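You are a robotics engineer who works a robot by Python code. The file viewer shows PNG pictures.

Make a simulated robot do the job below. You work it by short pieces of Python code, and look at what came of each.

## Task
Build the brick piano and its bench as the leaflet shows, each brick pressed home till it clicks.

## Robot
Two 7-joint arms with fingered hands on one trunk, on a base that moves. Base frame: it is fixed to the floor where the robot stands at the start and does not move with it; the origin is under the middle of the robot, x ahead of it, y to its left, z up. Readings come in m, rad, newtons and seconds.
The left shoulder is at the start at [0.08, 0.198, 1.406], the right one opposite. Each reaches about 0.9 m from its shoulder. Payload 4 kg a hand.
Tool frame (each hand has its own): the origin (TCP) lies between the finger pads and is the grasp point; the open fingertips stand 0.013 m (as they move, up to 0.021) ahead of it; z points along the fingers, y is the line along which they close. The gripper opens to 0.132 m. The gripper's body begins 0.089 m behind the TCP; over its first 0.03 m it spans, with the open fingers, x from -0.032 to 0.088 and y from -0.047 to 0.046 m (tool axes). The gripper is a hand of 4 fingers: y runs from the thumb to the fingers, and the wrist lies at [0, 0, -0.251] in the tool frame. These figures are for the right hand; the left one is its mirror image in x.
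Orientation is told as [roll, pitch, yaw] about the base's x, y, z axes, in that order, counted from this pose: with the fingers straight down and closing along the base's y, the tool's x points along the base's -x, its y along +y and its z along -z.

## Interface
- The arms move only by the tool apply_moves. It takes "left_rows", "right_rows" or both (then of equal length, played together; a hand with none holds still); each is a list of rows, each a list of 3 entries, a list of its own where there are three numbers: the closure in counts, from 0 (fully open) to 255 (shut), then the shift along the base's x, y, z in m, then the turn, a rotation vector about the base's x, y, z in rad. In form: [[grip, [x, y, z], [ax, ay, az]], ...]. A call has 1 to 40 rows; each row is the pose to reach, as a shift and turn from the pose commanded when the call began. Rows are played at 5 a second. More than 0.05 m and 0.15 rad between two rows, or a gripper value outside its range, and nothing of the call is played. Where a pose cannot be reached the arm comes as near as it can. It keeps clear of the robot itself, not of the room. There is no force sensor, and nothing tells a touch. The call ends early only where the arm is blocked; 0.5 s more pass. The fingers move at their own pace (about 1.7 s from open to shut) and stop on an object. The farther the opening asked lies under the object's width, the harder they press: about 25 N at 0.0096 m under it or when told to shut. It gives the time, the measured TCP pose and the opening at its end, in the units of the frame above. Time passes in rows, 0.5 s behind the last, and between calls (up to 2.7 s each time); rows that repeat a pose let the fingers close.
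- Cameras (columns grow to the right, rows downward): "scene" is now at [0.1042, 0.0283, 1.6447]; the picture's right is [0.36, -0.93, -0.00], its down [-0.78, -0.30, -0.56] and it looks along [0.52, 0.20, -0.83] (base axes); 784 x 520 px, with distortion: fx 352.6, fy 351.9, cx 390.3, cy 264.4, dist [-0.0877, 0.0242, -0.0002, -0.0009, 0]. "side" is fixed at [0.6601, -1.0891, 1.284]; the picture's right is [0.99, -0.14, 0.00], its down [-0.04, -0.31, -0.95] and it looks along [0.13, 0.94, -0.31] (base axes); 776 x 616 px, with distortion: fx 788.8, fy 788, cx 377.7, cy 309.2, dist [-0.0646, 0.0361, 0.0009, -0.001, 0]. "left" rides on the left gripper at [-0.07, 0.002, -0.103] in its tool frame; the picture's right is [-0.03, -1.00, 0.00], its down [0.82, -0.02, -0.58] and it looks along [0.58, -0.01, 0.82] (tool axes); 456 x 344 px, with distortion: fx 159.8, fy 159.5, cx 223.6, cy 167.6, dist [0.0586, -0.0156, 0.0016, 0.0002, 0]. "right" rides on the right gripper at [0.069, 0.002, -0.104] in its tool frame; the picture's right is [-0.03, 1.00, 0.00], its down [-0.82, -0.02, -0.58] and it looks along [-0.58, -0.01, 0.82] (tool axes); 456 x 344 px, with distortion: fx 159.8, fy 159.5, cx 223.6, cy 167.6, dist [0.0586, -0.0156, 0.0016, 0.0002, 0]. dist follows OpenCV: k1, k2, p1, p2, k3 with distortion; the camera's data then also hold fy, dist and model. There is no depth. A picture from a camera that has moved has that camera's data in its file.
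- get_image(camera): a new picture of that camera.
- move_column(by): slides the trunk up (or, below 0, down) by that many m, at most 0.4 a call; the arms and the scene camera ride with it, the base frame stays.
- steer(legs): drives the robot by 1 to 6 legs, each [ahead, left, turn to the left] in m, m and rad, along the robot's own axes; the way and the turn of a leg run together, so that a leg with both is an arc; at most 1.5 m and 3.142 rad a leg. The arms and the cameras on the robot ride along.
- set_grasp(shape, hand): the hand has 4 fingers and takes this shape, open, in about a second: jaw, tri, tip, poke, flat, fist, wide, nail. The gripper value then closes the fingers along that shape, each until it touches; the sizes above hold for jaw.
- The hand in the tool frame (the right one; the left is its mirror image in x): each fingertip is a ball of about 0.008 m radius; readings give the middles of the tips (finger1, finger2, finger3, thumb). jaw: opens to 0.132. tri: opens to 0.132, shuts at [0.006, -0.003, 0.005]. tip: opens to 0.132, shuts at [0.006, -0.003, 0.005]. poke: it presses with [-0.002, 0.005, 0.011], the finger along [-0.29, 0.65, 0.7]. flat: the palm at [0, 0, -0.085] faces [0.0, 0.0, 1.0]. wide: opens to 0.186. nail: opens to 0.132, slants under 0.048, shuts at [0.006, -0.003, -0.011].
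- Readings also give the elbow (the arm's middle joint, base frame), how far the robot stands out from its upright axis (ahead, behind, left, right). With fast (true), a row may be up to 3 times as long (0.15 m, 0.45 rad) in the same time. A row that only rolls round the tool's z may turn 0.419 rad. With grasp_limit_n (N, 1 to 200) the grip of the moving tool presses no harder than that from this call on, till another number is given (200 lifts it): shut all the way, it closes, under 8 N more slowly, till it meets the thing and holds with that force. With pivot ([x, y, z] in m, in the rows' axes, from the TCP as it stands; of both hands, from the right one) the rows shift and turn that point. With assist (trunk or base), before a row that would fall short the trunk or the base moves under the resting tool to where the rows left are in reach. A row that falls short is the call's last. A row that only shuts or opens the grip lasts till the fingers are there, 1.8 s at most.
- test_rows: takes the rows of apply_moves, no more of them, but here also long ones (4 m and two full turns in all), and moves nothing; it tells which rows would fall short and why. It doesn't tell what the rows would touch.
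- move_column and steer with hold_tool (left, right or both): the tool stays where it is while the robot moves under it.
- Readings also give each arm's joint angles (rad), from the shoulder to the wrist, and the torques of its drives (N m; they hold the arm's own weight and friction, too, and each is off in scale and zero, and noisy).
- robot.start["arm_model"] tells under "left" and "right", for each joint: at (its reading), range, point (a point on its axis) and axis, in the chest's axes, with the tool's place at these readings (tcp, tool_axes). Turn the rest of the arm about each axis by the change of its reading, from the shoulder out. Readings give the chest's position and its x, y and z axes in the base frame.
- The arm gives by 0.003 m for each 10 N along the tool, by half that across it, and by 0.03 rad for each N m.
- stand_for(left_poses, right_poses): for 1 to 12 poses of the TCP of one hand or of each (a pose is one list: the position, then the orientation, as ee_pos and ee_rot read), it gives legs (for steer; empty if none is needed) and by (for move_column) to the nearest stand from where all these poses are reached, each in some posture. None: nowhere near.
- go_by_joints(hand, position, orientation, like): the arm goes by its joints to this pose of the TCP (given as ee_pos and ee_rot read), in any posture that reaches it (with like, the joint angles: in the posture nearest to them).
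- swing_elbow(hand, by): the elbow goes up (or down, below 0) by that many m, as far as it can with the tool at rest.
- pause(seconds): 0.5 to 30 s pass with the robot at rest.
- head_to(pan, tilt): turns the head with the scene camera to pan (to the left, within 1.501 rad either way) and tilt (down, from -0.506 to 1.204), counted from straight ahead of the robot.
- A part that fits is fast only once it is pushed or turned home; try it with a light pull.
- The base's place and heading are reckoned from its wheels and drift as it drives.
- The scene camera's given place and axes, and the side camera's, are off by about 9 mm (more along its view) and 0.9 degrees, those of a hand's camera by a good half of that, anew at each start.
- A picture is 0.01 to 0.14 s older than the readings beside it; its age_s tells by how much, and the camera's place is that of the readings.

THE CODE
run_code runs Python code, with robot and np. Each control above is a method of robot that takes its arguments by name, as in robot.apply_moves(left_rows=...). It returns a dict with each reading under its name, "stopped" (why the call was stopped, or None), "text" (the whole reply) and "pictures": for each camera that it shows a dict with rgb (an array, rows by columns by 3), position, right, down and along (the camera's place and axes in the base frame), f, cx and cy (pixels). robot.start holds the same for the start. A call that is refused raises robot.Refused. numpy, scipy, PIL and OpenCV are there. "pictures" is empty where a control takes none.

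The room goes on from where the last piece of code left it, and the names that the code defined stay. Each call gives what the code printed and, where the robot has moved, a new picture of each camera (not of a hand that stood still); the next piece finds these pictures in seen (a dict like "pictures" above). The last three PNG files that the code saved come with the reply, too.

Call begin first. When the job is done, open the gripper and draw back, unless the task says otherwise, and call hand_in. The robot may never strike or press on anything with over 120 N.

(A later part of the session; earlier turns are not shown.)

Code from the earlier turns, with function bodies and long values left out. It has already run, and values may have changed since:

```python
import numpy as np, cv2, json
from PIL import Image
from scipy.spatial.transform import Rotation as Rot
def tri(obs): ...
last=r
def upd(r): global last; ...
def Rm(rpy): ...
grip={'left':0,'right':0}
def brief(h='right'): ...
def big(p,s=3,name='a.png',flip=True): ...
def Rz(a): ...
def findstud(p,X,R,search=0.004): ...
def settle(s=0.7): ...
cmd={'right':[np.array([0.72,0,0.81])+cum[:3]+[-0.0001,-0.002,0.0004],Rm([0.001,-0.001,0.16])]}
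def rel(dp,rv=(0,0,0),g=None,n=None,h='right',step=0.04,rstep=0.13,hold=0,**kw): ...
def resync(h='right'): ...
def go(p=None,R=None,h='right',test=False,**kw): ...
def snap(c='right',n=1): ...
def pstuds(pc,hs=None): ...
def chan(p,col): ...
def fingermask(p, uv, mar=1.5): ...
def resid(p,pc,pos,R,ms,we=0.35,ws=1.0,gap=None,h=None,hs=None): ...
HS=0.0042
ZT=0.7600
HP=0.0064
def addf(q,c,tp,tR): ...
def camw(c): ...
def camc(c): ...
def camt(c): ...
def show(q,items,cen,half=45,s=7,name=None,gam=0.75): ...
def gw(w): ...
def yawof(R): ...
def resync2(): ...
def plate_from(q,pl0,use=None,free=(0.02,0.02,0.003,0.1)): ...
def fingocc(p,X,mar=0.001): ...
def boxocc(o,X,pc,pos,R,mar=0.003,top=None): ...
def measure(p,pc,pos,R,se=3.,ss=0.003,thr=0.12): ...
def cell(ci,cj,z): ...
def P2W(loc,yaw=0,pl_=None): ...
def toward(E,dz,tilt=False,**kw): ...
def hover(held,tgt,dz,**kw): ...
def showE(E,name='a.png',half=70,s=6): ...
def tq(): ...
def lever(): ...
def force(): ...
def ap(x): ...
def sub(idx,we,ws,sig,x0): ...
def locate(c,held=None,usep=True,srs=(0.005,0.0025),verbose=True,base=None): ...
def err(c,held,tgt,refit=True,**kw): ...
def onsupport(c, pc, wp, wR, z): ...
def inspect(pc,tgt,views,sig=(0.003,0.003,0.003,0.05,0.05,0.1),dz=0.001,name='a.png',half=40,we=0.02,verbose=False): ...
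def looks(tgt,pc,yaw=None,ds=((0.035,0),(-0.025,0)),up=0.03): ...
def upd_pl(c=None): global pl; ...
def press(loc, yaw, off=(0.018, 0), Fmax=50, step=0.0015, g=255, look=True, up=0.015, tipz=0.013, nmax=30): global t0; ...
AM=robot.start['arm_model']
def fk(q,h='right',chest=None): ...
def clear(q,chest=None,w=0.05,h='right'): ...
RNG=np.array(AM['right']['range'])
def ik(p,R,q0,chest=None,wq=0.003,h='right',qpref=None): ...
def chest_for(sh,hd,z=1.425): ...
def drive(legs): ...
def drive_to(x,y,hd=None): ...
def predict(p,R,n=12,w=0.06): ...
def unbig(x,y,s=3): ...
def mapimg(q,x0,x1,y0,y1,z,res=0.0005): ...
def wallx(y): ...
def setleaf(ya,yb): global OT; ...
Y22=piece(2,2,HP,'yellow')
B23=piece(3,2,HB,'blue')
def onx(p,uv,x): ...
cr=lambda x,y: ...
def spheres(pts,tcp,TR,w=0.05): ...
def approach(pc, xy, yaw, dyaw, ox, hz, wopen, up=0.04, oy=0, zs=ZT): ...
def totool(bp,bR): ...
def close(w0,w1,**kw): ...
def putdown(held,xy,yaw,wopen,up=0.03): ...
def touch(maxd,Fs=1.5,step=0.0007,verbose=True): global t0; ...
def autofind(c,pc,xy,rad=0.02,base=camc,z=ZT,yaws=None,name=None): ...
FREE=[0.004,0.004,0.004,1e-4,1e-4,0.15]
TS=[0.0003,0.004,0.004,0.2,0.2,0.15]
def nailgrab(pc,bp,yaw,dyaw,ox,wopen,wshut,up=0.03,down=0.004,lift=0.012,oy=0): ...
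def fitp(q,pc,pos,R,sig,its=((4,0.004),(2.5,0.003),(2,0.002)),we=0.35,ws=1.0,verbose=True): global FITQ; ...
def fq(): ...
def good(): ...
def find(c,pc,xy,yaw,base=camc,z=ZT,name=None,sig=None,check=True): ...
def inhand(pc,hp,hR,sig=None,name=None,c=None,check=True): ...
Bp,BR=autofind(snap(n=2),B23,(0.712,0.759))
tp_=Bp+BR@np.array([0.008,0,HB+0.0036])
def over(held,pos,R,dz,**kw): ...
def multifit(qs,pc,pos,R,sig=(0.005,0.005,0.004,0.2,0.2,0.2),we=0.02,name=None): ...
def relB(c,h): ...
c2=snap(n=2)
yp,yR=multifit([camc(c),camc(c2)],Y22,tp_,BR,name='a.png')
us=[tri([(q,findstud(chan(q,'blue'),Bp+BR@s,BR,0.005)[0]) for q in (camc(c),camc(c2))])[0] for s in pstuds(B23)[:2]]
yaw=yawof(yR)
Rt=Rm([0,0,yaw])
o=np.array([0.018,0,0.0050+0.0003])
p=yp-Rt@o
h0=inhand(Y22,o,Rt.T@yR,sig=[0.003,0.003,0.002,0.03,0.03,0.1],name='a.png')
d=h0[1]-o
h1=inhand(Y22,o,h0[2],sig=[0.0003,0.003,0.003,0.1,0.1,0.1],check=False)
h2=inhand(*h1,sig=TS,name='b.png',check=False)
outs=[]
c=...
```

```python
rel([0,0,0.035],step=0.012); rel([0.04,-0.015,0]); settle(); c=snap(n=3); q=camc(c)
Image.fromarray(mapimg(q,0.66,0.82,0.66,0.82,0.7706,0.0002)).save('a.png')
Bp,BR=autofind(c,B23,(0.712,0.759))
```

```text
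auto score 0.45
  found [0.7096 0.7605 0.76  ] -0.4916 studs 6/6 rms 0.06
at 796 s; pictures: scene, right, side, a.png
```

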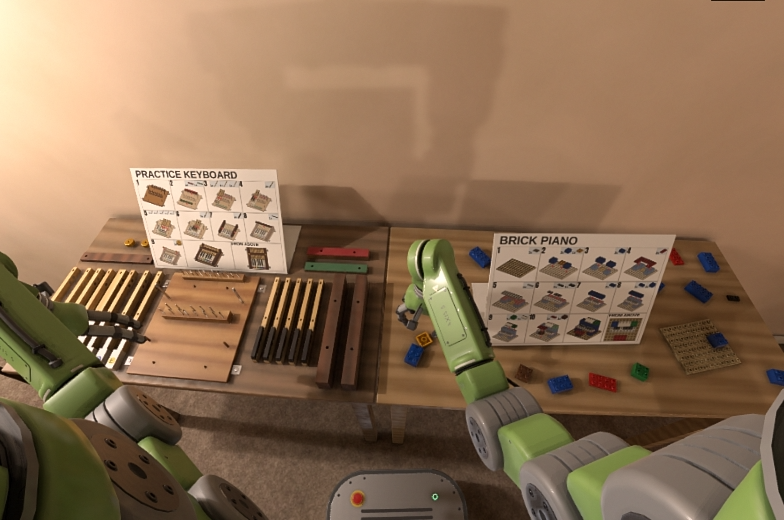

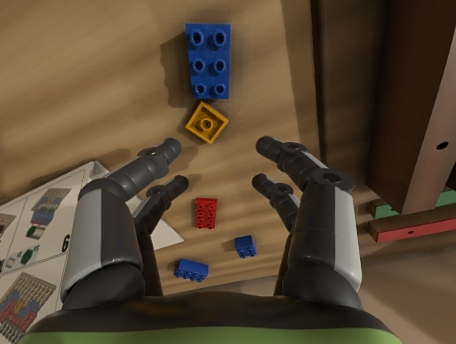

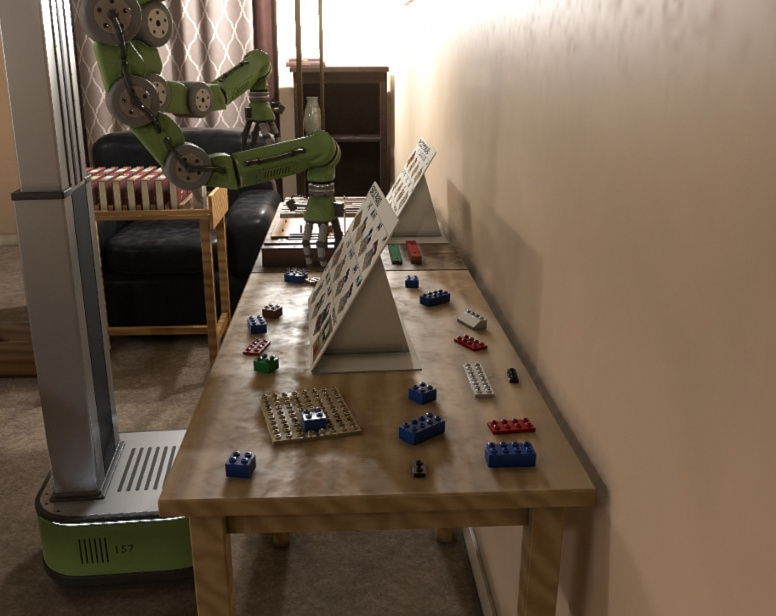

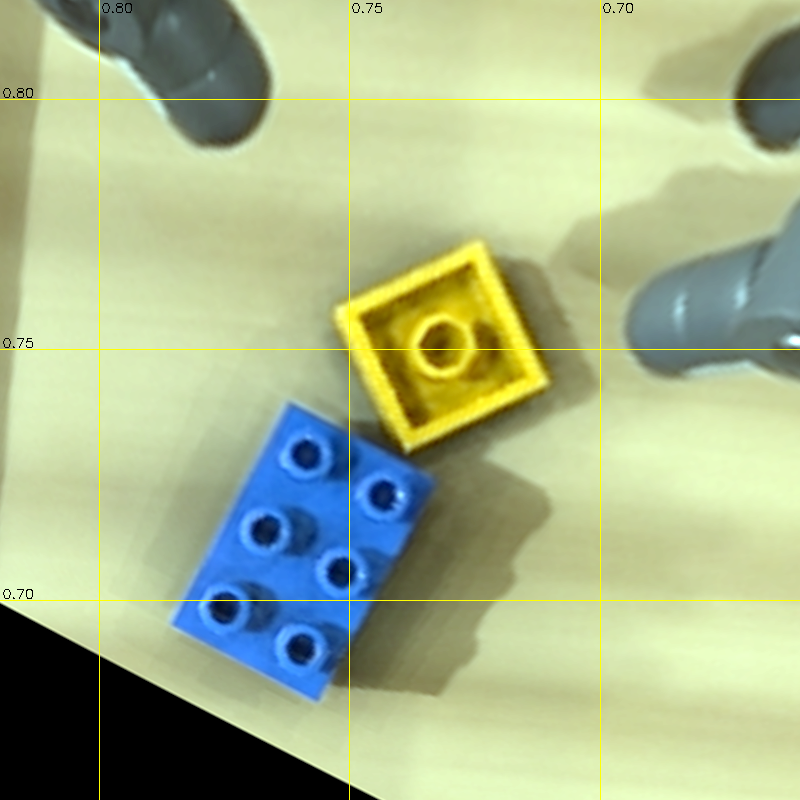

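```python
go([0.712,0.76,0.82],[0,0,-0.49],g=gw(0.046))
bp,bR=approach(B23,Bp,yawof(BR),0,-0.001,0.0205,0.044)
rel([0,0,-0.003]); close(0.032,0.022); held=inhand(B23,*totool(bp,bR),sig=FREE)
rel([-0.003,0.002,0.04],step=0.015); go([0.645,0.575,0.82],[0,0,-1.3]); putdown(held,(0.645,0.575),-1.3,0.046); settle()
locB=find(snap(n=2),B23,(0.645,0.575),-1.3)
def Rp(head,pitch,flip): # fingers point along 'head', 'pitch' from straight down; flip: camera on top
    return Rm([0,-pitch,head])@(Rz(np.pi) if flip else np.eye(3))
Rk=Rp(0.455,np.radians(66),True); pk=np.array([0.741,0.7265,0.80])
for q0 in ([-0.3,0,0.3,1.2,2.5,1.3,-2.3],[-0.3,0,0.3,1.2,0.5,-1.3,1.0],[-0.3,0,0.3,1.2,0.5,-1.3,-2.0],[-0.3,0,0.3,1.2,2.5,1.3,2.5]):
    q,e=ik(pk,Rk,np.array(q0)); print(np.round(q,2),round(e,4),np.round(fk(q)[0][[2,3,5]],2).tolist())
    q2,e=ik(pk+[0,0,0.03],Rp(0.455,np.radians(50),False),q+np.array([0,0,0,0,0,0,np.pi*(1 if q[6]<0 else -1)])); print('   ->',np.round(q2,2),round(e,4))
brief()
```

```text
resync [-1.7 -0.4 -0.1] [-4.1 -1.2  4.6]
  found [0.7091 0.7606 0.76  ] -0.4873 studs 6/6 rms 0.12
  found [0.7091 0.7591 0.76  ] -0.49 studs 6/6 rms 0.25
  inhand [-0.32  0.18 18.65] [ -0.   -0.  -10.5] w 0.0288 studs 6/6 rms 0.27 t 803.7
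  touch [1.2, 0.4, 1.8] z 0.779
  found [0.6441 0.5752 0.76  ] -1.2992 studs 6/6 rms 0.07
[-0.07 -0.9   1.2   0.66  2.1  -0.45 -0.5 ] 0.0006 [[0.22, 0.61, 1.26], [0.31, 0.61, 1.11], [0.53, 0.63, 0.9]]
   -> [-0.14 -1.11  1.64  0.44  1.67 -0.27  2.98] 0.0272
[-0.06 -0.41  0.03  1.61  1.39 -0.44  0.26] 0.0004 [[0.29, 0.61, 1.21], [0.26, 0.61, 1.04], [0.53, 0.63, 0.9]]
   -> [-0.13 -0.51  0.27  1.76  0.61 -0.83 -1.88] 0.0003
[-0.08 -0.32 -0.15  1.73 -2.08  0.42 -2.98] 0.0039 [[0.3, 0.61, 1.2], [0.26, 0.61, 1.04], [0.54, 0.63, 0.91]]
   -> [-0.12 -0.83  0.89  1.32 -2.84  0.69  0.77] 0.0009
[ 0.14  0.08 -0.21  2.03  2.84  2.14  2.98] 0.1948 [[0.37, 0.61, 1.19], [0.38, 0.61, 1.02], [0.68, 0.57, 1.09]]
   -> [-0.34 -0.26 -0.22  2.06  2.84  0.85  1.33] 0.0306
right [0.6459, 0.5747, 0.8192] [-0.002, -0.003, -1.297] w 0.0462 q [0.126, -0.284, 0.291, 1.812, 2.304, 2.29, 1.901] base [0.2749, 0.8117, -0.005] t 814.7
at 815 s; pictures: scene, right, side
```

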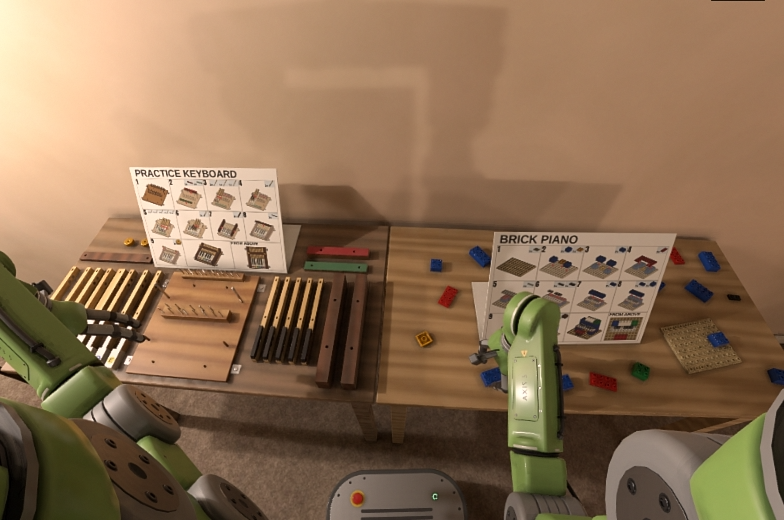

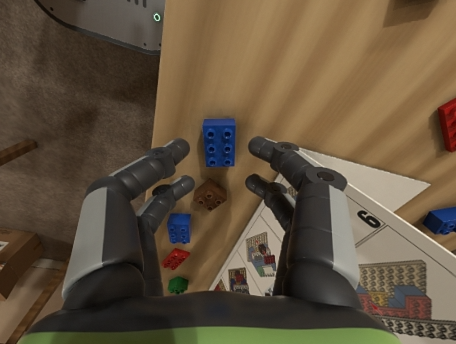

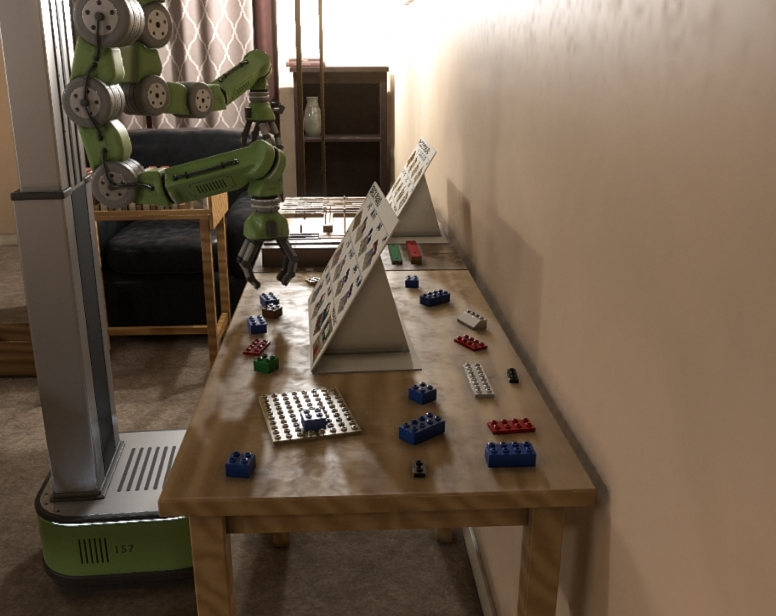

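```python
_pstuds=pstuds
def pstuds(pc,hs=None):
    return np.array(pc['studs']) if 'studs' in pc else _pstuds(pc,hs)
YU=dict(Y22,studs=[[0,0,HP-0.001]])
def findU(c,xy,yaw,name=None):
    q=camc(c); bp,bR=fitp(q,YU,[xy[0],xy[1],ZT+HS],Rz(yaw),[0.01,0.01,1e-5,1e-5,1e-5,0.2],its=((5,0.004),(3,0.003),(2,0.002)),we=0.35,ws=0)
    print('  foundU',bp,round(yawof(bR),3),FITQ['ne'])
    if name: show(q,[(YU,bp,bR)],bp,50,7,name)
    return bp,bR
go([0.70,0.68,0.86],[0,0,-0.3]); upd(robot.set_grasp(shape='nail',hand='right')); grip['right']=0
Rt=Rm([0,0,0.455]); o=np.array([0.018,0,-0.0025]); p=np.array([0.7507,0.7313,ZT])-Rt@o
go(p+[0,0,0.06],Rt,g=gw(0.044),hold=6); go(p+[0,0,0.02]); resync2()
bp,bR=findU(snap(n=2),(0.7507,0.7313),0.455); Rt=Rm([0,0,yawof(bR)]); p=np.r_[bp[:2],ZT]-Rt@o
go(p+[0,0,0.004],Rt,step=0.008); settle(); bp,bR=findU(snap(n=2),bp,yawof(bR),'a.png'); p=np.r_[bp[:2],ZT]-Rt@o
go(p+[0,0,0.003]); settle(0.5); ok,F=touch(0.008)
rel([0,0,0],g=gw(0.02),hold=3); rel([0,0,0.012],step=0.006); settle(3)
outs=[show(camt(snap()),[],o,50,6)]; rel([-0.03,-0.02,0],step=0.02); settle(8); outs.append(show(camt(snap()),[],o,50,6)); print(last['right_fingertips'])
Image.fromarray(np.hstack(outs)).save('b.png')
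```

```text
resync [ 1.5  1.3 -0.1] [-3.5  2.7 -6. ]
  foundU [0.7531 0.733  0.7642] 0.433 99
  foundU [0.7529 0.7334 0.7642] 0.468 109
  touch [0.2, 0.0, -1.0, 0.2, 2.9] z 0.757
[[0.0187, 0.0219, -0.0112], [-0.0178, 0.0138, -0.0138], [-0.0178, -0.015, -0.0141], [0.0182, -0.0203, -0.01]]
at 842 s; pictures: scene, right, side, a.png, b.png
```

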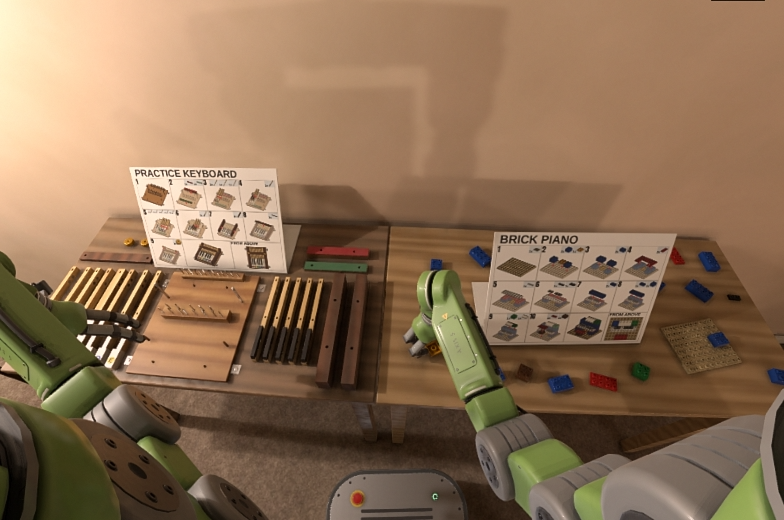

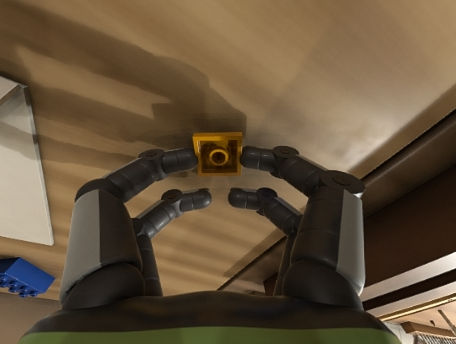

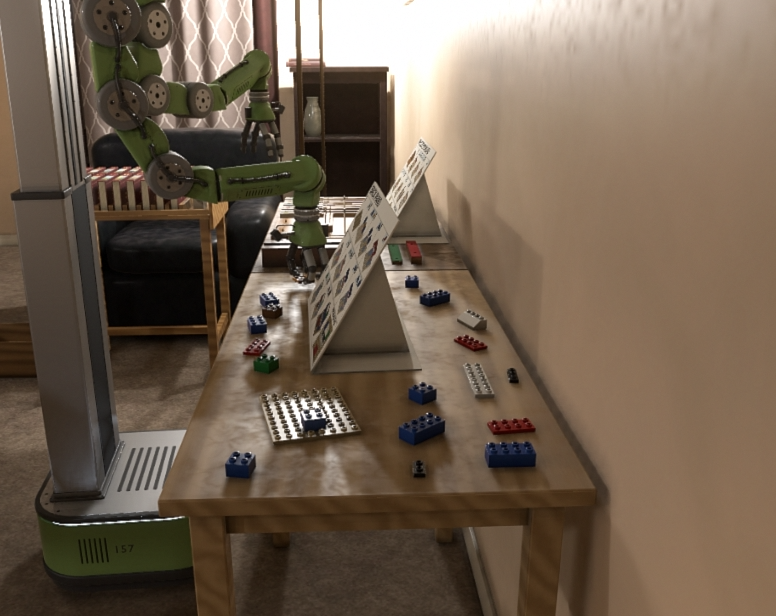

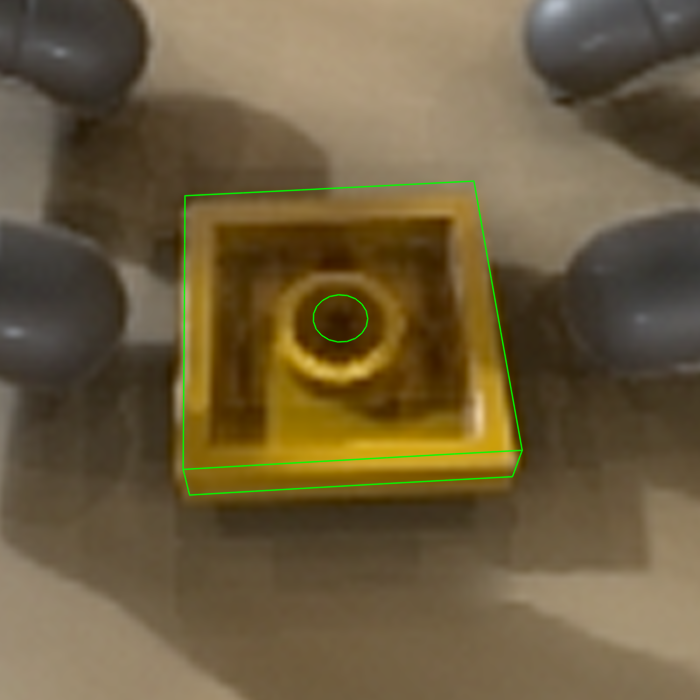

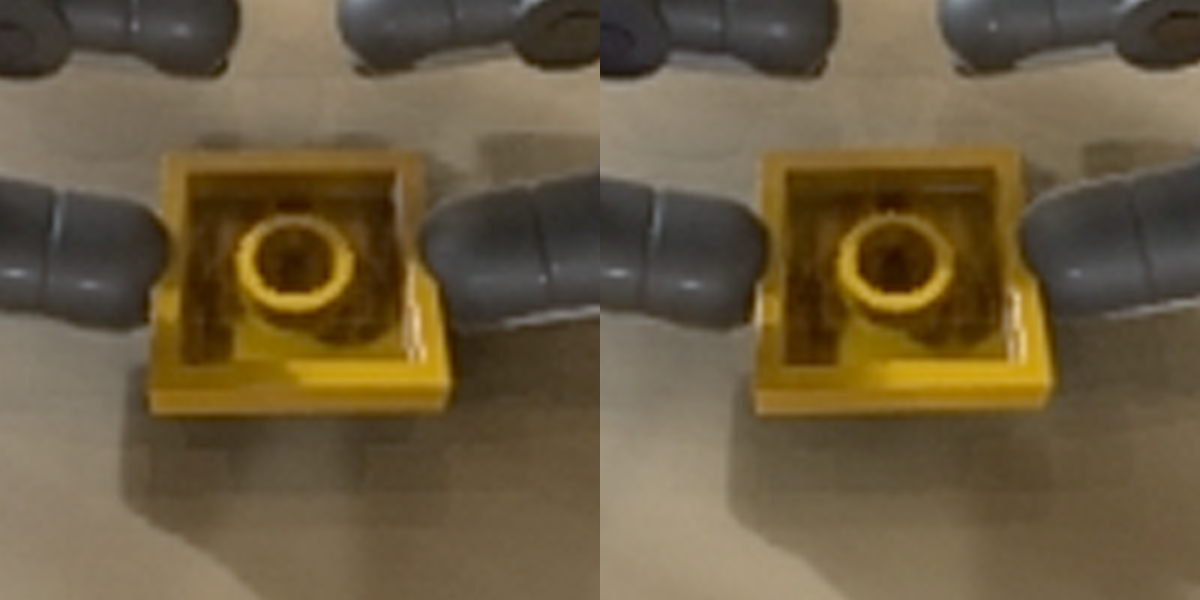

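```python
import time
rel([0,0,0.036],step=0.018)
go([0.685,0.69,0.805],[0,0,0.094],step=0.03)
print(last['right_grip_width'])
drive_to(0.25,0.05)
brief()
c=snap(); big(c,2,'a.png'); print(c['tips'])
```

```text
0.0226
base [0.2473, 0.0405, -0.004] R [0.6565, -0.0804, 0.8051] L [0.6061, 0.6, 1.0035]
right [0.6565, -0.0804, 0.8051] [0.001, 0.0, 0.097] w 0.0225 q [-0.223, -0.194, 0.365, 1.587, 2.375, 2.187, 0.923] base [0.2473, 0.0405, -0.004] t 849.4
[[ 0.0179  0.0223 -0.0096]
 [-0.0177  0.0158 -0.0138]
 [-0.0179 -0.0157 -0.0131]
 [ 0.0173 -0.0213 -0.0105]]
at 849 s; pictures: scene, right, left, side, a.png
```

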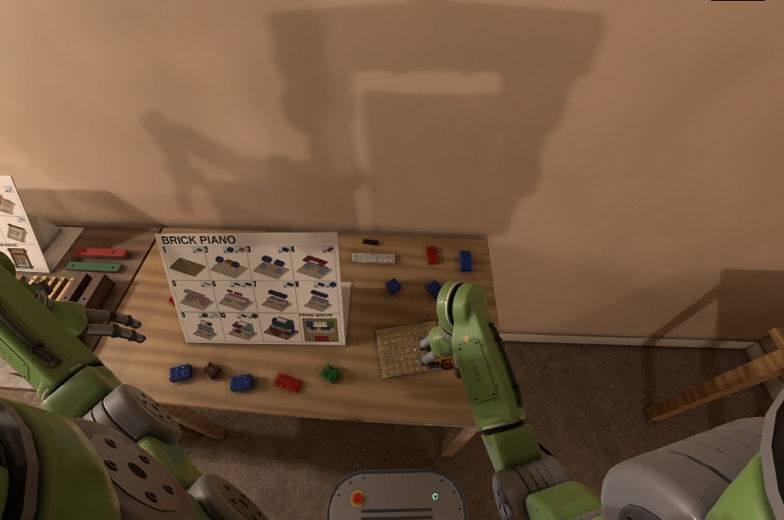

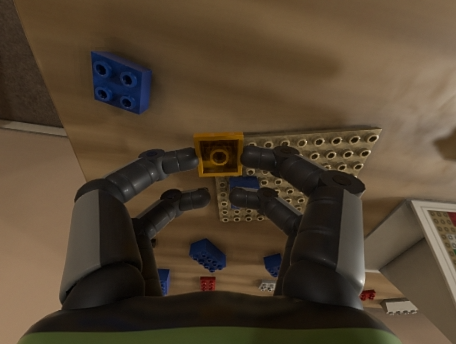

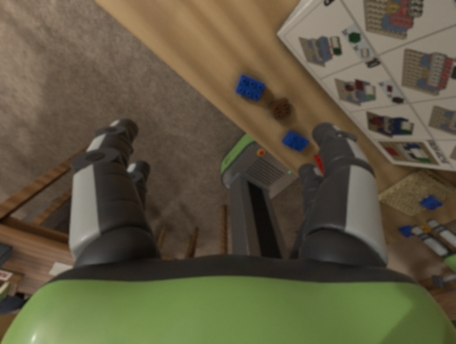

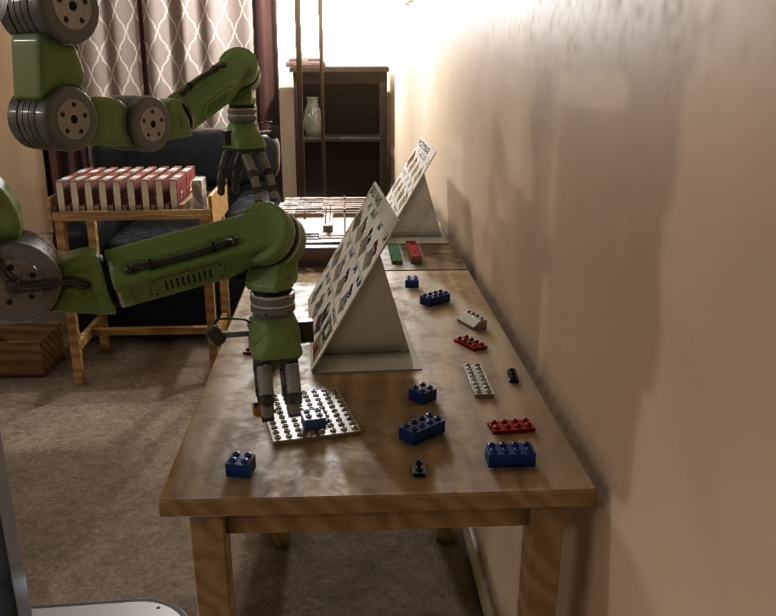

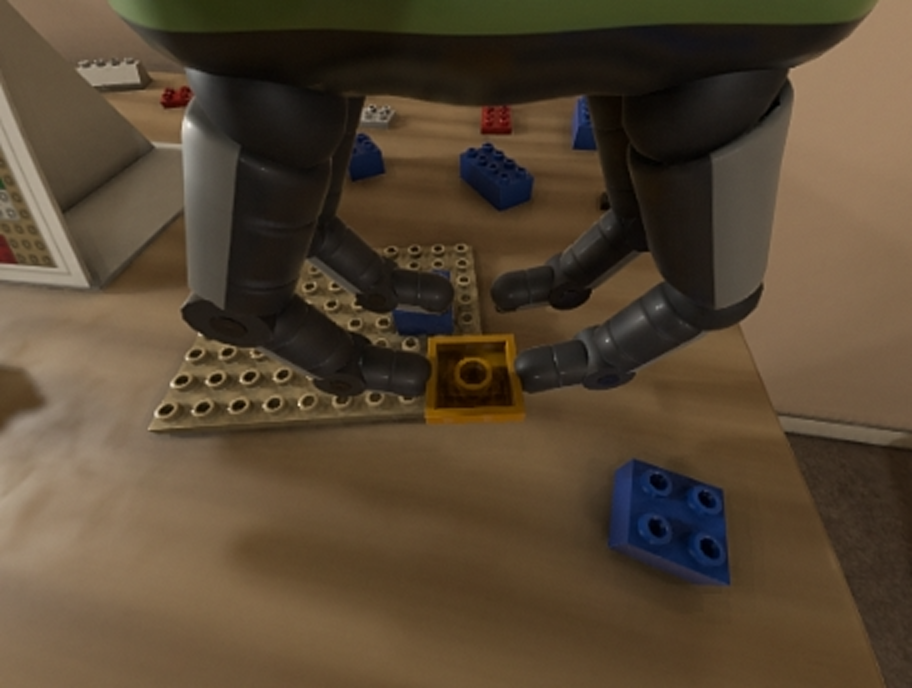

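```python
go([0.73,-0.155,0.80],[0,0,0.094],step=0.025); settle(0.5)
c=snap(n=2); q=camw(c)
Image.fromarray(mapimg(q,0.56,0.9,-0.3,0.05,ZT,0.0004)).save('a.png'); brief()
```

```text
right [0.7314, -0.1538, 0.7989] [0.001, 0.0, 0.097] w 0.0224 q [-0.003, 0.028, 0.321, 1.358, 2.423, 2.108, 0.749] base [0.2473, 0.0405, -0.004] t 851.4
at 851 s; pictures: scene, right, side, a.png
```

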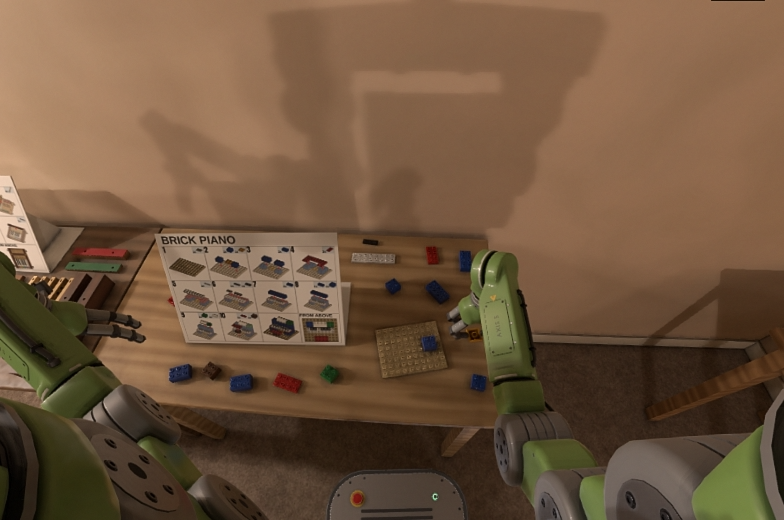

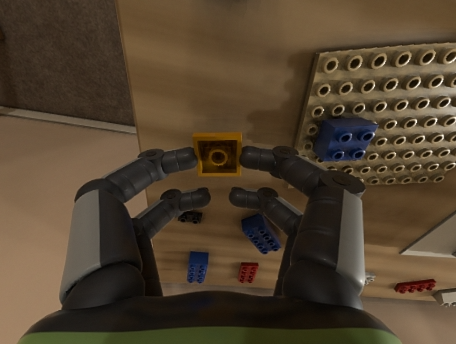

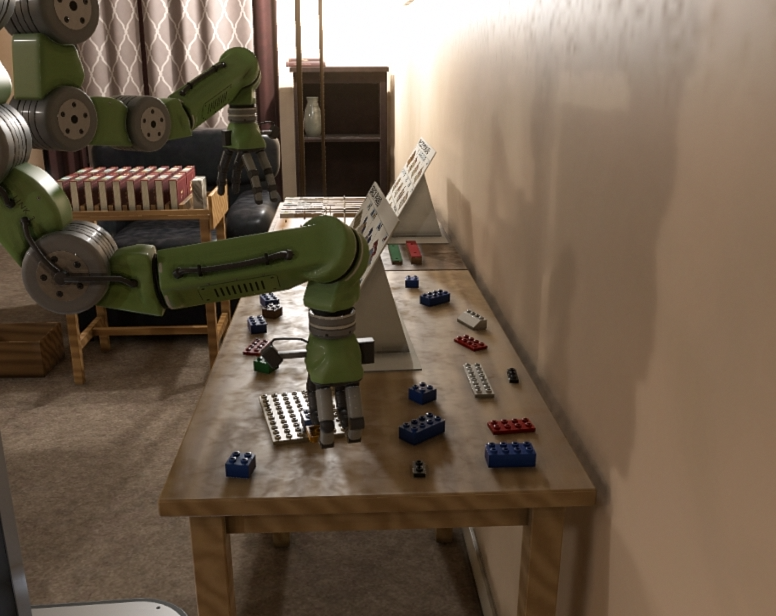

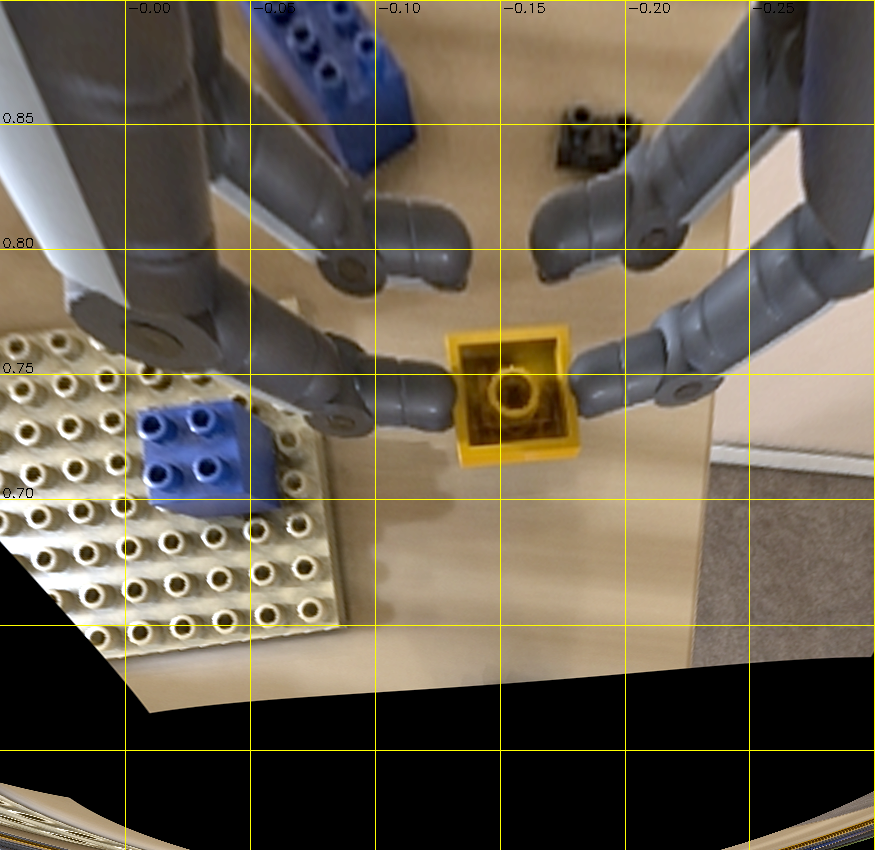

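```python
print(RNG.T)
q0=np.array(last['right_joint angles']); cp=np.array(last['chest position']); cR=np.array(last['chest axes']).T; print(cp)
def chain(poses,chest,q0,n=10):
    q=q0.copy(); p0,R0_=poses[0]; q,e=ik(p0,R0_,q,chest); out=[]
    for p,R,rv in poses[1:]:
        if rv is None: rv=Rot.from_matrix(R@R0_.T).as_rotvec()
        em=0; mm=9
        for t in np.linspace(0,1,n+1)[1:]:
            q,e=ik(p0+(p-p0)*t,Rot.from_rotvec(rv*t).as_matrix()@R0_,q,chest); em=max(em,e); mm=min(mm,np.minimum(q-RNG[:,0],RNG[:,1]-q).min())
        out.append((round(em,4),round(mm,2),np.round(q,2))); p0,R0_=p,R
    return out
for by in (0.04,-0.1):
  for cz in (1.25,):
    for hd in (0.9,1.2,1.48):
        ch=(np.array([cp[0],by,cz]),cR); P=np.array([0.71,-0.19,0.79])
        R1=Rp(hd,1.4,True); R2=Rp(hd,1.4,False); R3=Rp(hd,0.7,False)
        for sg in (1,-1):
            o=chain([(P+[0,0,0.05],Rm([0,0,0.094])),(P+[0,0,0.05],Rp(hd,0,False),None),(P+[0,0,0.08],R2,None),(P+[0,0,0.08],R1,sg*np.pi*R2[:,2]),(P,R1,None)],ch,q0)
            print(by,cz,hd,sg); [print('   ',x) for x in o]
```

```text
[[-1.8675 -1.1519 -0.4538  0.0349 -2.8623 -2.8623 -3.002 ]
 [ 1.8675  2.1642  1.6581  2.5656  2.8623  2.8623  3.002 ]]
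[0.2501 0.043  1.3598]
0.04 1.25 0.9 1
    (np.float64(0.0), np.float64(0.23), array([ 0.08, -0.4 ,  1.27,  1.07,  2.14,  2.52, -0.41]))
    (np.float64(0.1199), np.float64(0.02), array([ 0.65,  0.23, -0.21,  2.08,  2.84,  2.84, -0.87]))
    (np.float64(0.1199), np.float64(0.02), array([ 0.65,  0.23, -0.21,  2.08,  2.84,  2.84,  2.27]))
    (np.float64(0.1244), np.float64(0.02), array([ 0.72,  0.27, -0.21,  1.68,  2.84,  2.84,  1.9 ]))
0.04 1.25 0.9 -1
    (np.float64(0.0), np.float64(0.23), array([ 0.08, -0.4 ,  1.27,  1.07,  2.14,  2.52, -0.41]))
    (np.float64(0.1199), np.float64(0.02), array([ 0.65,  0.23, -0.21,  2.08,  2.84,  2.84, -0.87]))
    (np.float64(0.1645), np.float64(0.02), array([ 0.3 ,  0.06, -0.21,  2.5 ,  2.84,  2.27, -2.98]))
    (np.float64(0.1836), np.float64(0.02), array([ 0.24,  0.  , -0.21,  2.34,  2.84,  2.07, -2.98]))
0.04 1.25 1.2 1
    (np.float64(0.0), np.float64(0.23), array([ 0.08, -0.42,  1.32,  1.02,  2.17,  2.48, -0.68]))
    (np.float64(0.085), np.float64(0.02), array([ 0.7 , -0.02,  1.29,  0.05,  2.84,  2.84, -1.71]))
    (np.float64(0.085), np.float64(0.02), array([ 0.7 , -0.02,  1.29,  0.05,  2.84,  2.84,  1.43]))
    (np.float64(0.0848), np.float64(0.02), array([0.71, 0.21, 0.65, 0.37, 2.84, 2.84, 1.34]))
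0.04 1.25 1.2 -1
    (np.float64(0.0), np.float64(0.23), array([ 0.08, -0.42,  1.32,  1.02,  2.17,  2.48, -0.68]))
    (np.float64(0.085), np.float64(0.02), array([ 0.7 , -0.02,  1.29,  0.05,  2.84,  2.84, -1.71]))
    (np.float64(0.1947), np.float64(0.02), array([ 0.25,  0.09, -0.21,  2.47,  2.84,  2.31, -2.98]))
    (np.float64(0.2095), np.float64(0.02), array([ 0.19,  0.02, -0.21,  2.31,  2.84,  2.09, -2.98]))
0.04 1.25 1.48 1
    (np.float64(0.0), np.float64(0.24), array([ 0.08, -0.45,  1.37,  0.98,  2.2 ,  2.44, -0.93]))
    (np.float64(0.0492), np.float64(0.02), array([ 0.62,  0.13,  1.12,  0.05,  2.84,  2.84, -1.79]))
    (np.float64(0.0492), np.float64(0.02), array([0.62, 0.13, 1.12, 0.05, 2.84, 2.84, 1.35]))
    (np.float64(0.0474), np.float64(0.02), array([0.64, 0.55, 0.28, 0.24, 2.84, 2.84, 1.17]))
0.04 1.25 1.48 -1
    (np.float64(0.0), np.float64(0.24), array([ 0.08, -0.45,  1.37,  0.98,  2.2 ,  2.44, -0.93]))
    (np.float64(0.0492), np.float64(0.02), array([ 0.62,  0.13,  1.12,  0.05,  2.84,  2.84, -1.79]))
    (np.float64(0.2296), np.float64(0.02), array([ 0.21,  0.12, -0.21,  2.43,  2.84,  2.35, -2.98]))
    (np.float64(0.241), np.float64(0.02), array([ 0.14,  0.04, -0.21,  2.28,  2.84,  2.11, -2.98]))
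-0.1 1.25 0.9 1
    (np.float64(0.0), np.float64(0.19), array([-0.28, -0.31,  1.18,  1.09,  2.11,  2.56, -0.09]))
    (np.float64(0.1119), np.float64(0.02), array([ 0.16, -0.21, -0.43,  2.03,  2.06, -1.03,  2.98]))
    (np.float64(0.1473), np.float64(0.02), array([ 0.15,  0.15, -0.21,  2.42,  2.84,  2.52,  2.98]))
    (np.float64(0.1719), np.float64(0.02), array([ 0.1 ,  0.11, -0.21,  2.26,  2.84,  2.35,  2.98]))
-0.1 1.25 0.9 -1
    (np.float64(0.0), np.float64(0.19), array([-0.28, -0.31,  1.18,  1.09,  2.11,  2.56, -0.09]))
    (np.float64(0.1119), np.float64(0.02), array([ 0.16, -0.21, -0.43,  2.03,  2.06, -1.03,  2.98]))
    (np.float64(0.0452), np.float64(0.02), array([ 0.35, -0.12, -0.33,  2.13,  1.81, -1.53,  0.61]))
    (np.float64(0.0), np.float64(0.05), array([ 0.35, -0.06, -0.4 ,  1.87,  1.87, -1.47,  0.32]))
-0.1 1.25 1.2 1
    (np.float64(0.0), np.float64(0.19), array([-0.28, -0.33,  1.23,  1.04,  2.14,  2.52, -0.35]))
    (np.float64(0.1252), np.float64(0.02), array([ 0.28,  0.26, -0.21,  2.07,  2.84,  2.84, -0.82]))
    (np.float64(0.1252), np.float64(0.02), array([ 0.28,  0.26, -0.21,  2.07,  2.84,  2.84,  2.32]))
    (np.float64(0.1344), np.float64(0.02), array([ 0.35,  0.3 , -0.21,  1.69,  2.84,  2.84,  1.95]))
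-0.1 1.25 1.2 -1
    (np.float64(0.0), np.float64(0.19), array([-0.28, -0.33,  1.23,  1.04,  2.14,  2.52, -0.35]))
    (np.float64(0.1252), np.float64(0.02), array([ 0.28,  0.26, -0.21,  2.07,  2.84,  2.84, -0.82]))
    (np.float64(0.1595), np.float64(0.02), array([-0.05,  0.09, -0.21,  2.47,  2.84,  2.25, -2.98]))
    (np.float64(0.1795), np.float64(0.02), array([-0.11,  0.03, -0.21,  2.32,  2.84,  2.06, -2.98]))
-0.1 1.25 1.48 1
    (np.float64(0.0), np.float64(0.2), array([-0.28, -0.35,  1.28,  0.99,  2.17,  2.48, -0.6 ]))
    (np.float64(0.1093), np.float64(0.02), array([ 0.24,  0.46, -0.43,  1.96,  2.84,  2.84, -1.07]))
    (np.float64(0.1094), np.float64(0.02), array([ 0.24,  0.46, -0.43,  1.96,  2.84,  2.84,  2.08]))
    (np.float64(0.1086), np.float64(0.02), array([ 0.31,  0.59, -0.43,  1.37,  2.84,  2.84,  1.64]))
-0.1 1.25 1.48 -1
    (np.float64(0.0), np.float64(0.2), array([-0.28, -0.35,  1.28,  0.99,  2.17,  2.48, -0.6 ]))
    (np.float64(0.1093), np.float64(0.02), array([ 0.24,  0.46, -0.43,  1.96,  2.84,  2.84, -1.07]))
    (np.float64(0.1854), np.float64(0.02), array([-0.1 ,  0.12, -0.21,  2.44,  2.84,  2.29, -2.98]))
    (np.float64(0.2014), np.float64(0.02), array([-0.15,  0.05, -0.21,  2.28,  2.84,  2.08, -2.98]))
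at 851 s; pictures: none, as the robot has not moved
```

```python
print(np.round(np.array(AM['right']['axis']),2), AM['right']['at'], np.round(np.array(AM['right']['point']),3))
rng=np.random.default_rng(0)
def sols(p,R,chest,n=10):
    out=[]
    for i in range(n):
        q=RNG[:,0]+(RNG[:,1]-RNG[:,0])*rng.uniform(0.15,0.85,7); q[:4]=[0.2,0.1,0.4,1.3]
        q,e=ik(p,R,q,chest,wq=0.001)
        if e<1e-3 and all(np.linalg.norm(q-o)>0.8 for o in out): out.append(q)
    return out
t=time.time()
for by,cz,hd in ((0.04,1.2,1.48),(-0.1,1.2,1.48),(-0.2,1.2,1.48),(-0.1,1.2,1.1),(-0.1,1.1,1.48)):
    ch=(np.array([cp[0],by,cz]),cR); P=np.array([0.71,-0.19,0.768])
    R1=Rp(hd,1.4,True); R2=Rp(hd,1.4,False); R3=Rp(hd,0.7,False)
    for q in sols(P,R1,ch):
        print(by,cz,hd,np.round(q,2))
        for sg in (1,-1):
            o=chain([(P,R1),(P+[0,0,0.1],R1,None),(P+[0,0,0.1],R2,sg*np.pi*R1[:,2]),(P+[0,0.04,0.04],R3,None)],ch,q,n=6)
            if max(x[0] for x in o)<0.003: print('     ok',sg,[(float(x[1]),x[2]) for x in o])
print(time.time()-t)
```

```text
[[ 0.    0.   -1.  ]
 [ 0.41 -0.91  0.  ]
 [ 0.41 -0.91  0.  ]
 [ 0.41 -0.91  0.  ]
 [ 0.85  0.38  0.37]
 [ 0.49  0.71 -0.5 ]
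 [ 0.    0.   -1.  ]] [-0.41905, -0.80826, 0.99903, 1.76243, 2.11708, 2.5515, 0.96534] [[ 0.079 -0.198  0.1  ]
 [ 0.079 -0.198  0.   ]
 [-0.032 -0.247 -0.116]
 [ 0.03  -0.22  -0.274]
 [ 0.125 -0.178 -0.271]
 [ 0.3   -0.099 -0.193]
 [ 0.3   -0.099 -0.263]]
0.04 1.2 1.48 [ 0.65  0.22  0.82  0.05  2.19 -2.6   0.45]
     ok -1 [(0.02, array([ 0.65, -0.04,  1.31,  0.05,  2.51, -2.84,  0.9 ])), (0.02, array([ 0.65, -0.04,  1.31,  0.05,  2.51, -2.84, -2.24])), (0.09, array([ 0.39, -0.4 ,  1.36,  0.81,  1.67, -2.46, -2.3 ]))]
-0.1 1.2 1.48 [ 0.36 -0.07  0.5   0.98  2.18 -2.28  0.62]
     ok -1 [(0.49, array([ 0.36, -0.22,  0.74,  1.18,  2.32, -2.37,  0.97])), (0.47, array([ 0.36, -0.03,  0.34,  1.47,  2.36, -2.39, -2.07])), (0.41, array([ 0.03, -0.07,  0.44,  1.7 ,  1.7 , -2.45, -1.83]))]
-0.1 1.2 1.48 [ 0.36 -0.05  0.43  1.04 -2.61  2.28  2.12]
-0.1 1.2 1.48 [ 0.36 -0.2   1.24  0.05  2.04 -2.15  0.23]
     ok -1 [(0.02, array([ 0.36, -0.43,  1.64,  0.12,  2.14, -2.25,  0.5 ])), (0.1, array([ 0.36, -0.36,  1.08,  0.86,  2.27, -2.34, -2.3 ])), (0.5, array([ 0.03, -0.44,  1.16,  1.15,  1.49, -2.2 , -2.13]))]
-0.2 1.2 1.48 [ 0.1  -0.07  0.31  1.23  2.01 -1.91  0.51]
     ok -1 [(0.79, array([ 0.1 , -0.18,  0.49,  1.46,  2.06, -1.98,  0.84])), (0.65, array([ 0.1 , -0.03,  0.2 ,  1.65,  2.07, -1.99, -2.25])), (0.67, array([-0.24,  0.02,  0.33,  1.73,  1.44, -2.19, -1.81]))]
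-0.2 1.2 1.48 [ 0.1  -0.18  0.57  1.03 -2.35  1.89  2.38]
-0.1 1.2 1.1 [ 0.39 -0.37  0.49  1.35 -2.28  1.78  2.49]
-0.1 1.2 1.1 [ 0.39 -0.29  0.3   1.47  1.96 -1.79  0.49]
     ok -1 [(0.77, array([ 0.39, -0.38,  0.47,  1.71,  1.98, -1.86,  0.82])), (0.63, array([ 0.39, -0.23,  0.18,  1.88,  1.98, -1.87, -2.28])), (0.58, array([-0.02, -0.19,  0.34,  1.96,  1.34, -2.11, -1.72]))]
-0.1 1.1 1.48 [ 0.36 -0.35  1.05  0.89  2.27 -2.34  0.85]
     ok -1 [(0.39, array([ 0.36, -0.42,  1.27,  0.99,  2.39, -2.4 ,  1.15])), (0.4, array([ 0.36, -0.17,  0.75,  1.43,  2.46, -2.42, -1.81])), (0.09, array([ 0.03, -0.2 ,  0.96,  1.49,  2.02, -2.77, -1.42]))]
-0.1 1.1 1.48 [ 0.36 -0.09  0.45  1.4  -2.59  2.38  2.39]
-0.1 1.1 1.48 [ 0.36 -0.07  0.43  1.41  2.35 -2.39  1.05]
     ok -1 [(0.39, array([ 0.36, -0.09,  0.59,  1.54,  2.47, -2.43,  1.38])), (0.37, array([ 0.36,  0.08,  0.27,  1.75,  2.49, -2.43, -1.7 ])), (0.02, array([ 0.03, -0.15,  0.86,  1.56,  2.09, -2.84, -1.33]))]
15.502179622650146
at 851 s; pictures: none, as the robot has not moved
```

```python
Rt=Rm([0,0,-0.271]); p=np.array([0.71,-0.18,0])-Rt@[0.018,0,0]
go([p[0],p[1],0.770],Rt,step=0.015); settle(0.5)
touch(0.014,1.2,step=0.001)
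rel([0,0,0],g=gw(0.046),hold=3); rel([0,0,0.035],step=0.012); resync2()
c=snap(n=2); yp,yR=findU(c,(0.71,-0.18),-0.271,'a.png'); brief()
```

```text
touch [-0.2, -1.3, -0.2, -0.4, -1.3, 0.5, 0.4, -0.4, -1.0, 0.8, -0.4, -0.8, 1.5] z 0.757
resync [-0.1  0.5  1.1] [ 1.1 -3.4  2. ]
  foundU [ 0.7104 -0.1805  0.7642] -0.26 90
right [0.7271, -0.1846, 0.793] [0.002, -0.003, -0.269] w 0.0448 q [0.07, 0.035, 0.288, 1.367, 2.44, 2.077, 1.061] base [0.2473, 0.0405, -0.004] t 866.4
at 866 s; pictures: scene, right, side, a.png
```

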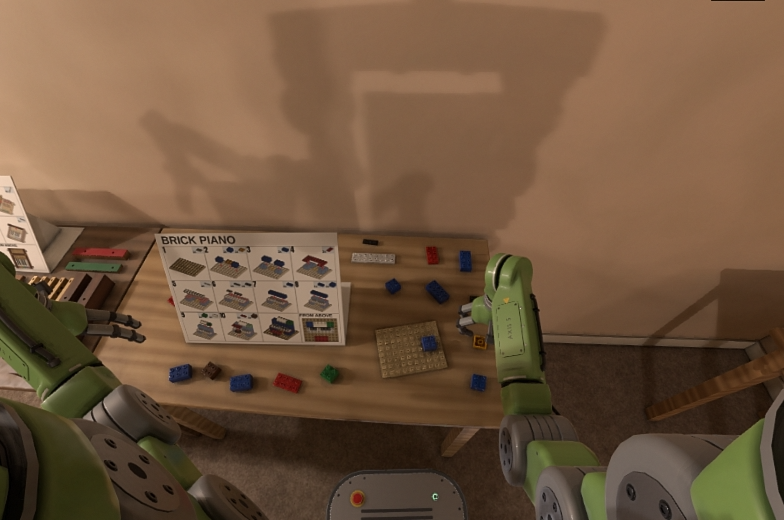

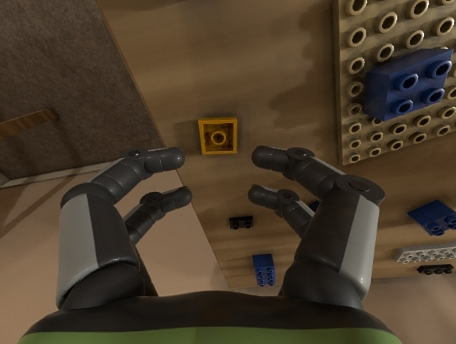

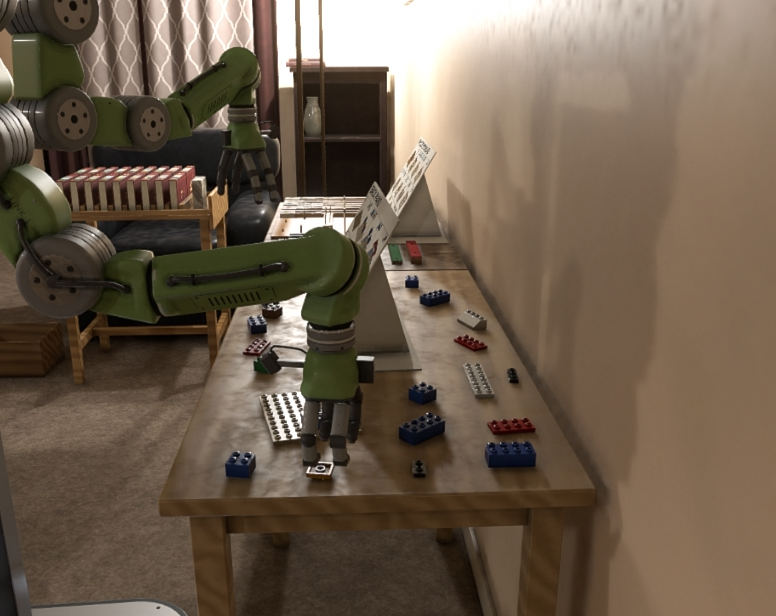

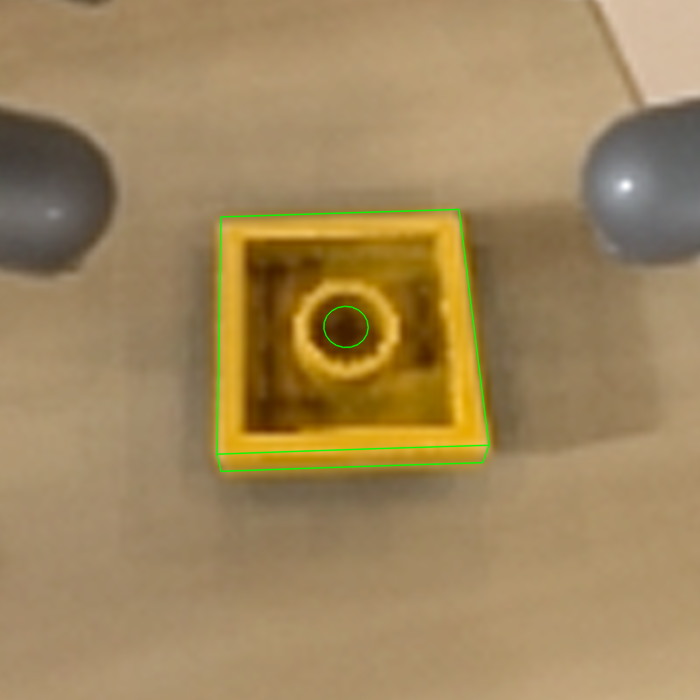

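```python
rel([0,0,0.2]); resync('left'); rel([0,0,0.12],h='left')
upd(robot.set_grasp(shape='jaw',hand='right')); grip['right']=0
drive_to(0.23,-0.15)
upd(robot.move_column(by=float(1.22-last['chest position'][2]))); settle(); resync(); resync('left'); brief(); print(last['chest position'],last['left_ee_pos'])
hd=1.311; R1=Rp(hd,1.4,True)
ch=(np.array(last['chest position']),np.array(last['chest axes']).T)
P=np.array([0.66,-0.30,0.93])
q,e=ik(P,R1,np.array([0.2,-0.15,0.4,1.4,2.0,-1.9,0.5]),ch); print(q,e)
qlike=q
```

```text
base [0.228, -0.1479, -0.004] R [0.7125, -0.3746, 0.9916] L [0.5858, 0.4084, 1.125]
right [0.7118, -0.3736, 0.8162] [0.002, -0.003, -0.268] w 0.1307 q [0.07, -0.162, 0.911, 1.302, 1.901, 2.806, 0.522] base [0.228, -0.1479, -0.004] t 876.5
[0.2329, -0.147, 1.2229] [0.5872, 0.4078, 0.9488]
[ 0.5946 -0.3126  0.6814  1.4934  2.4996 -2.5227  1.2497] 0.00015401815442824798
at 877 s; pictures: scene, right, left, side
```

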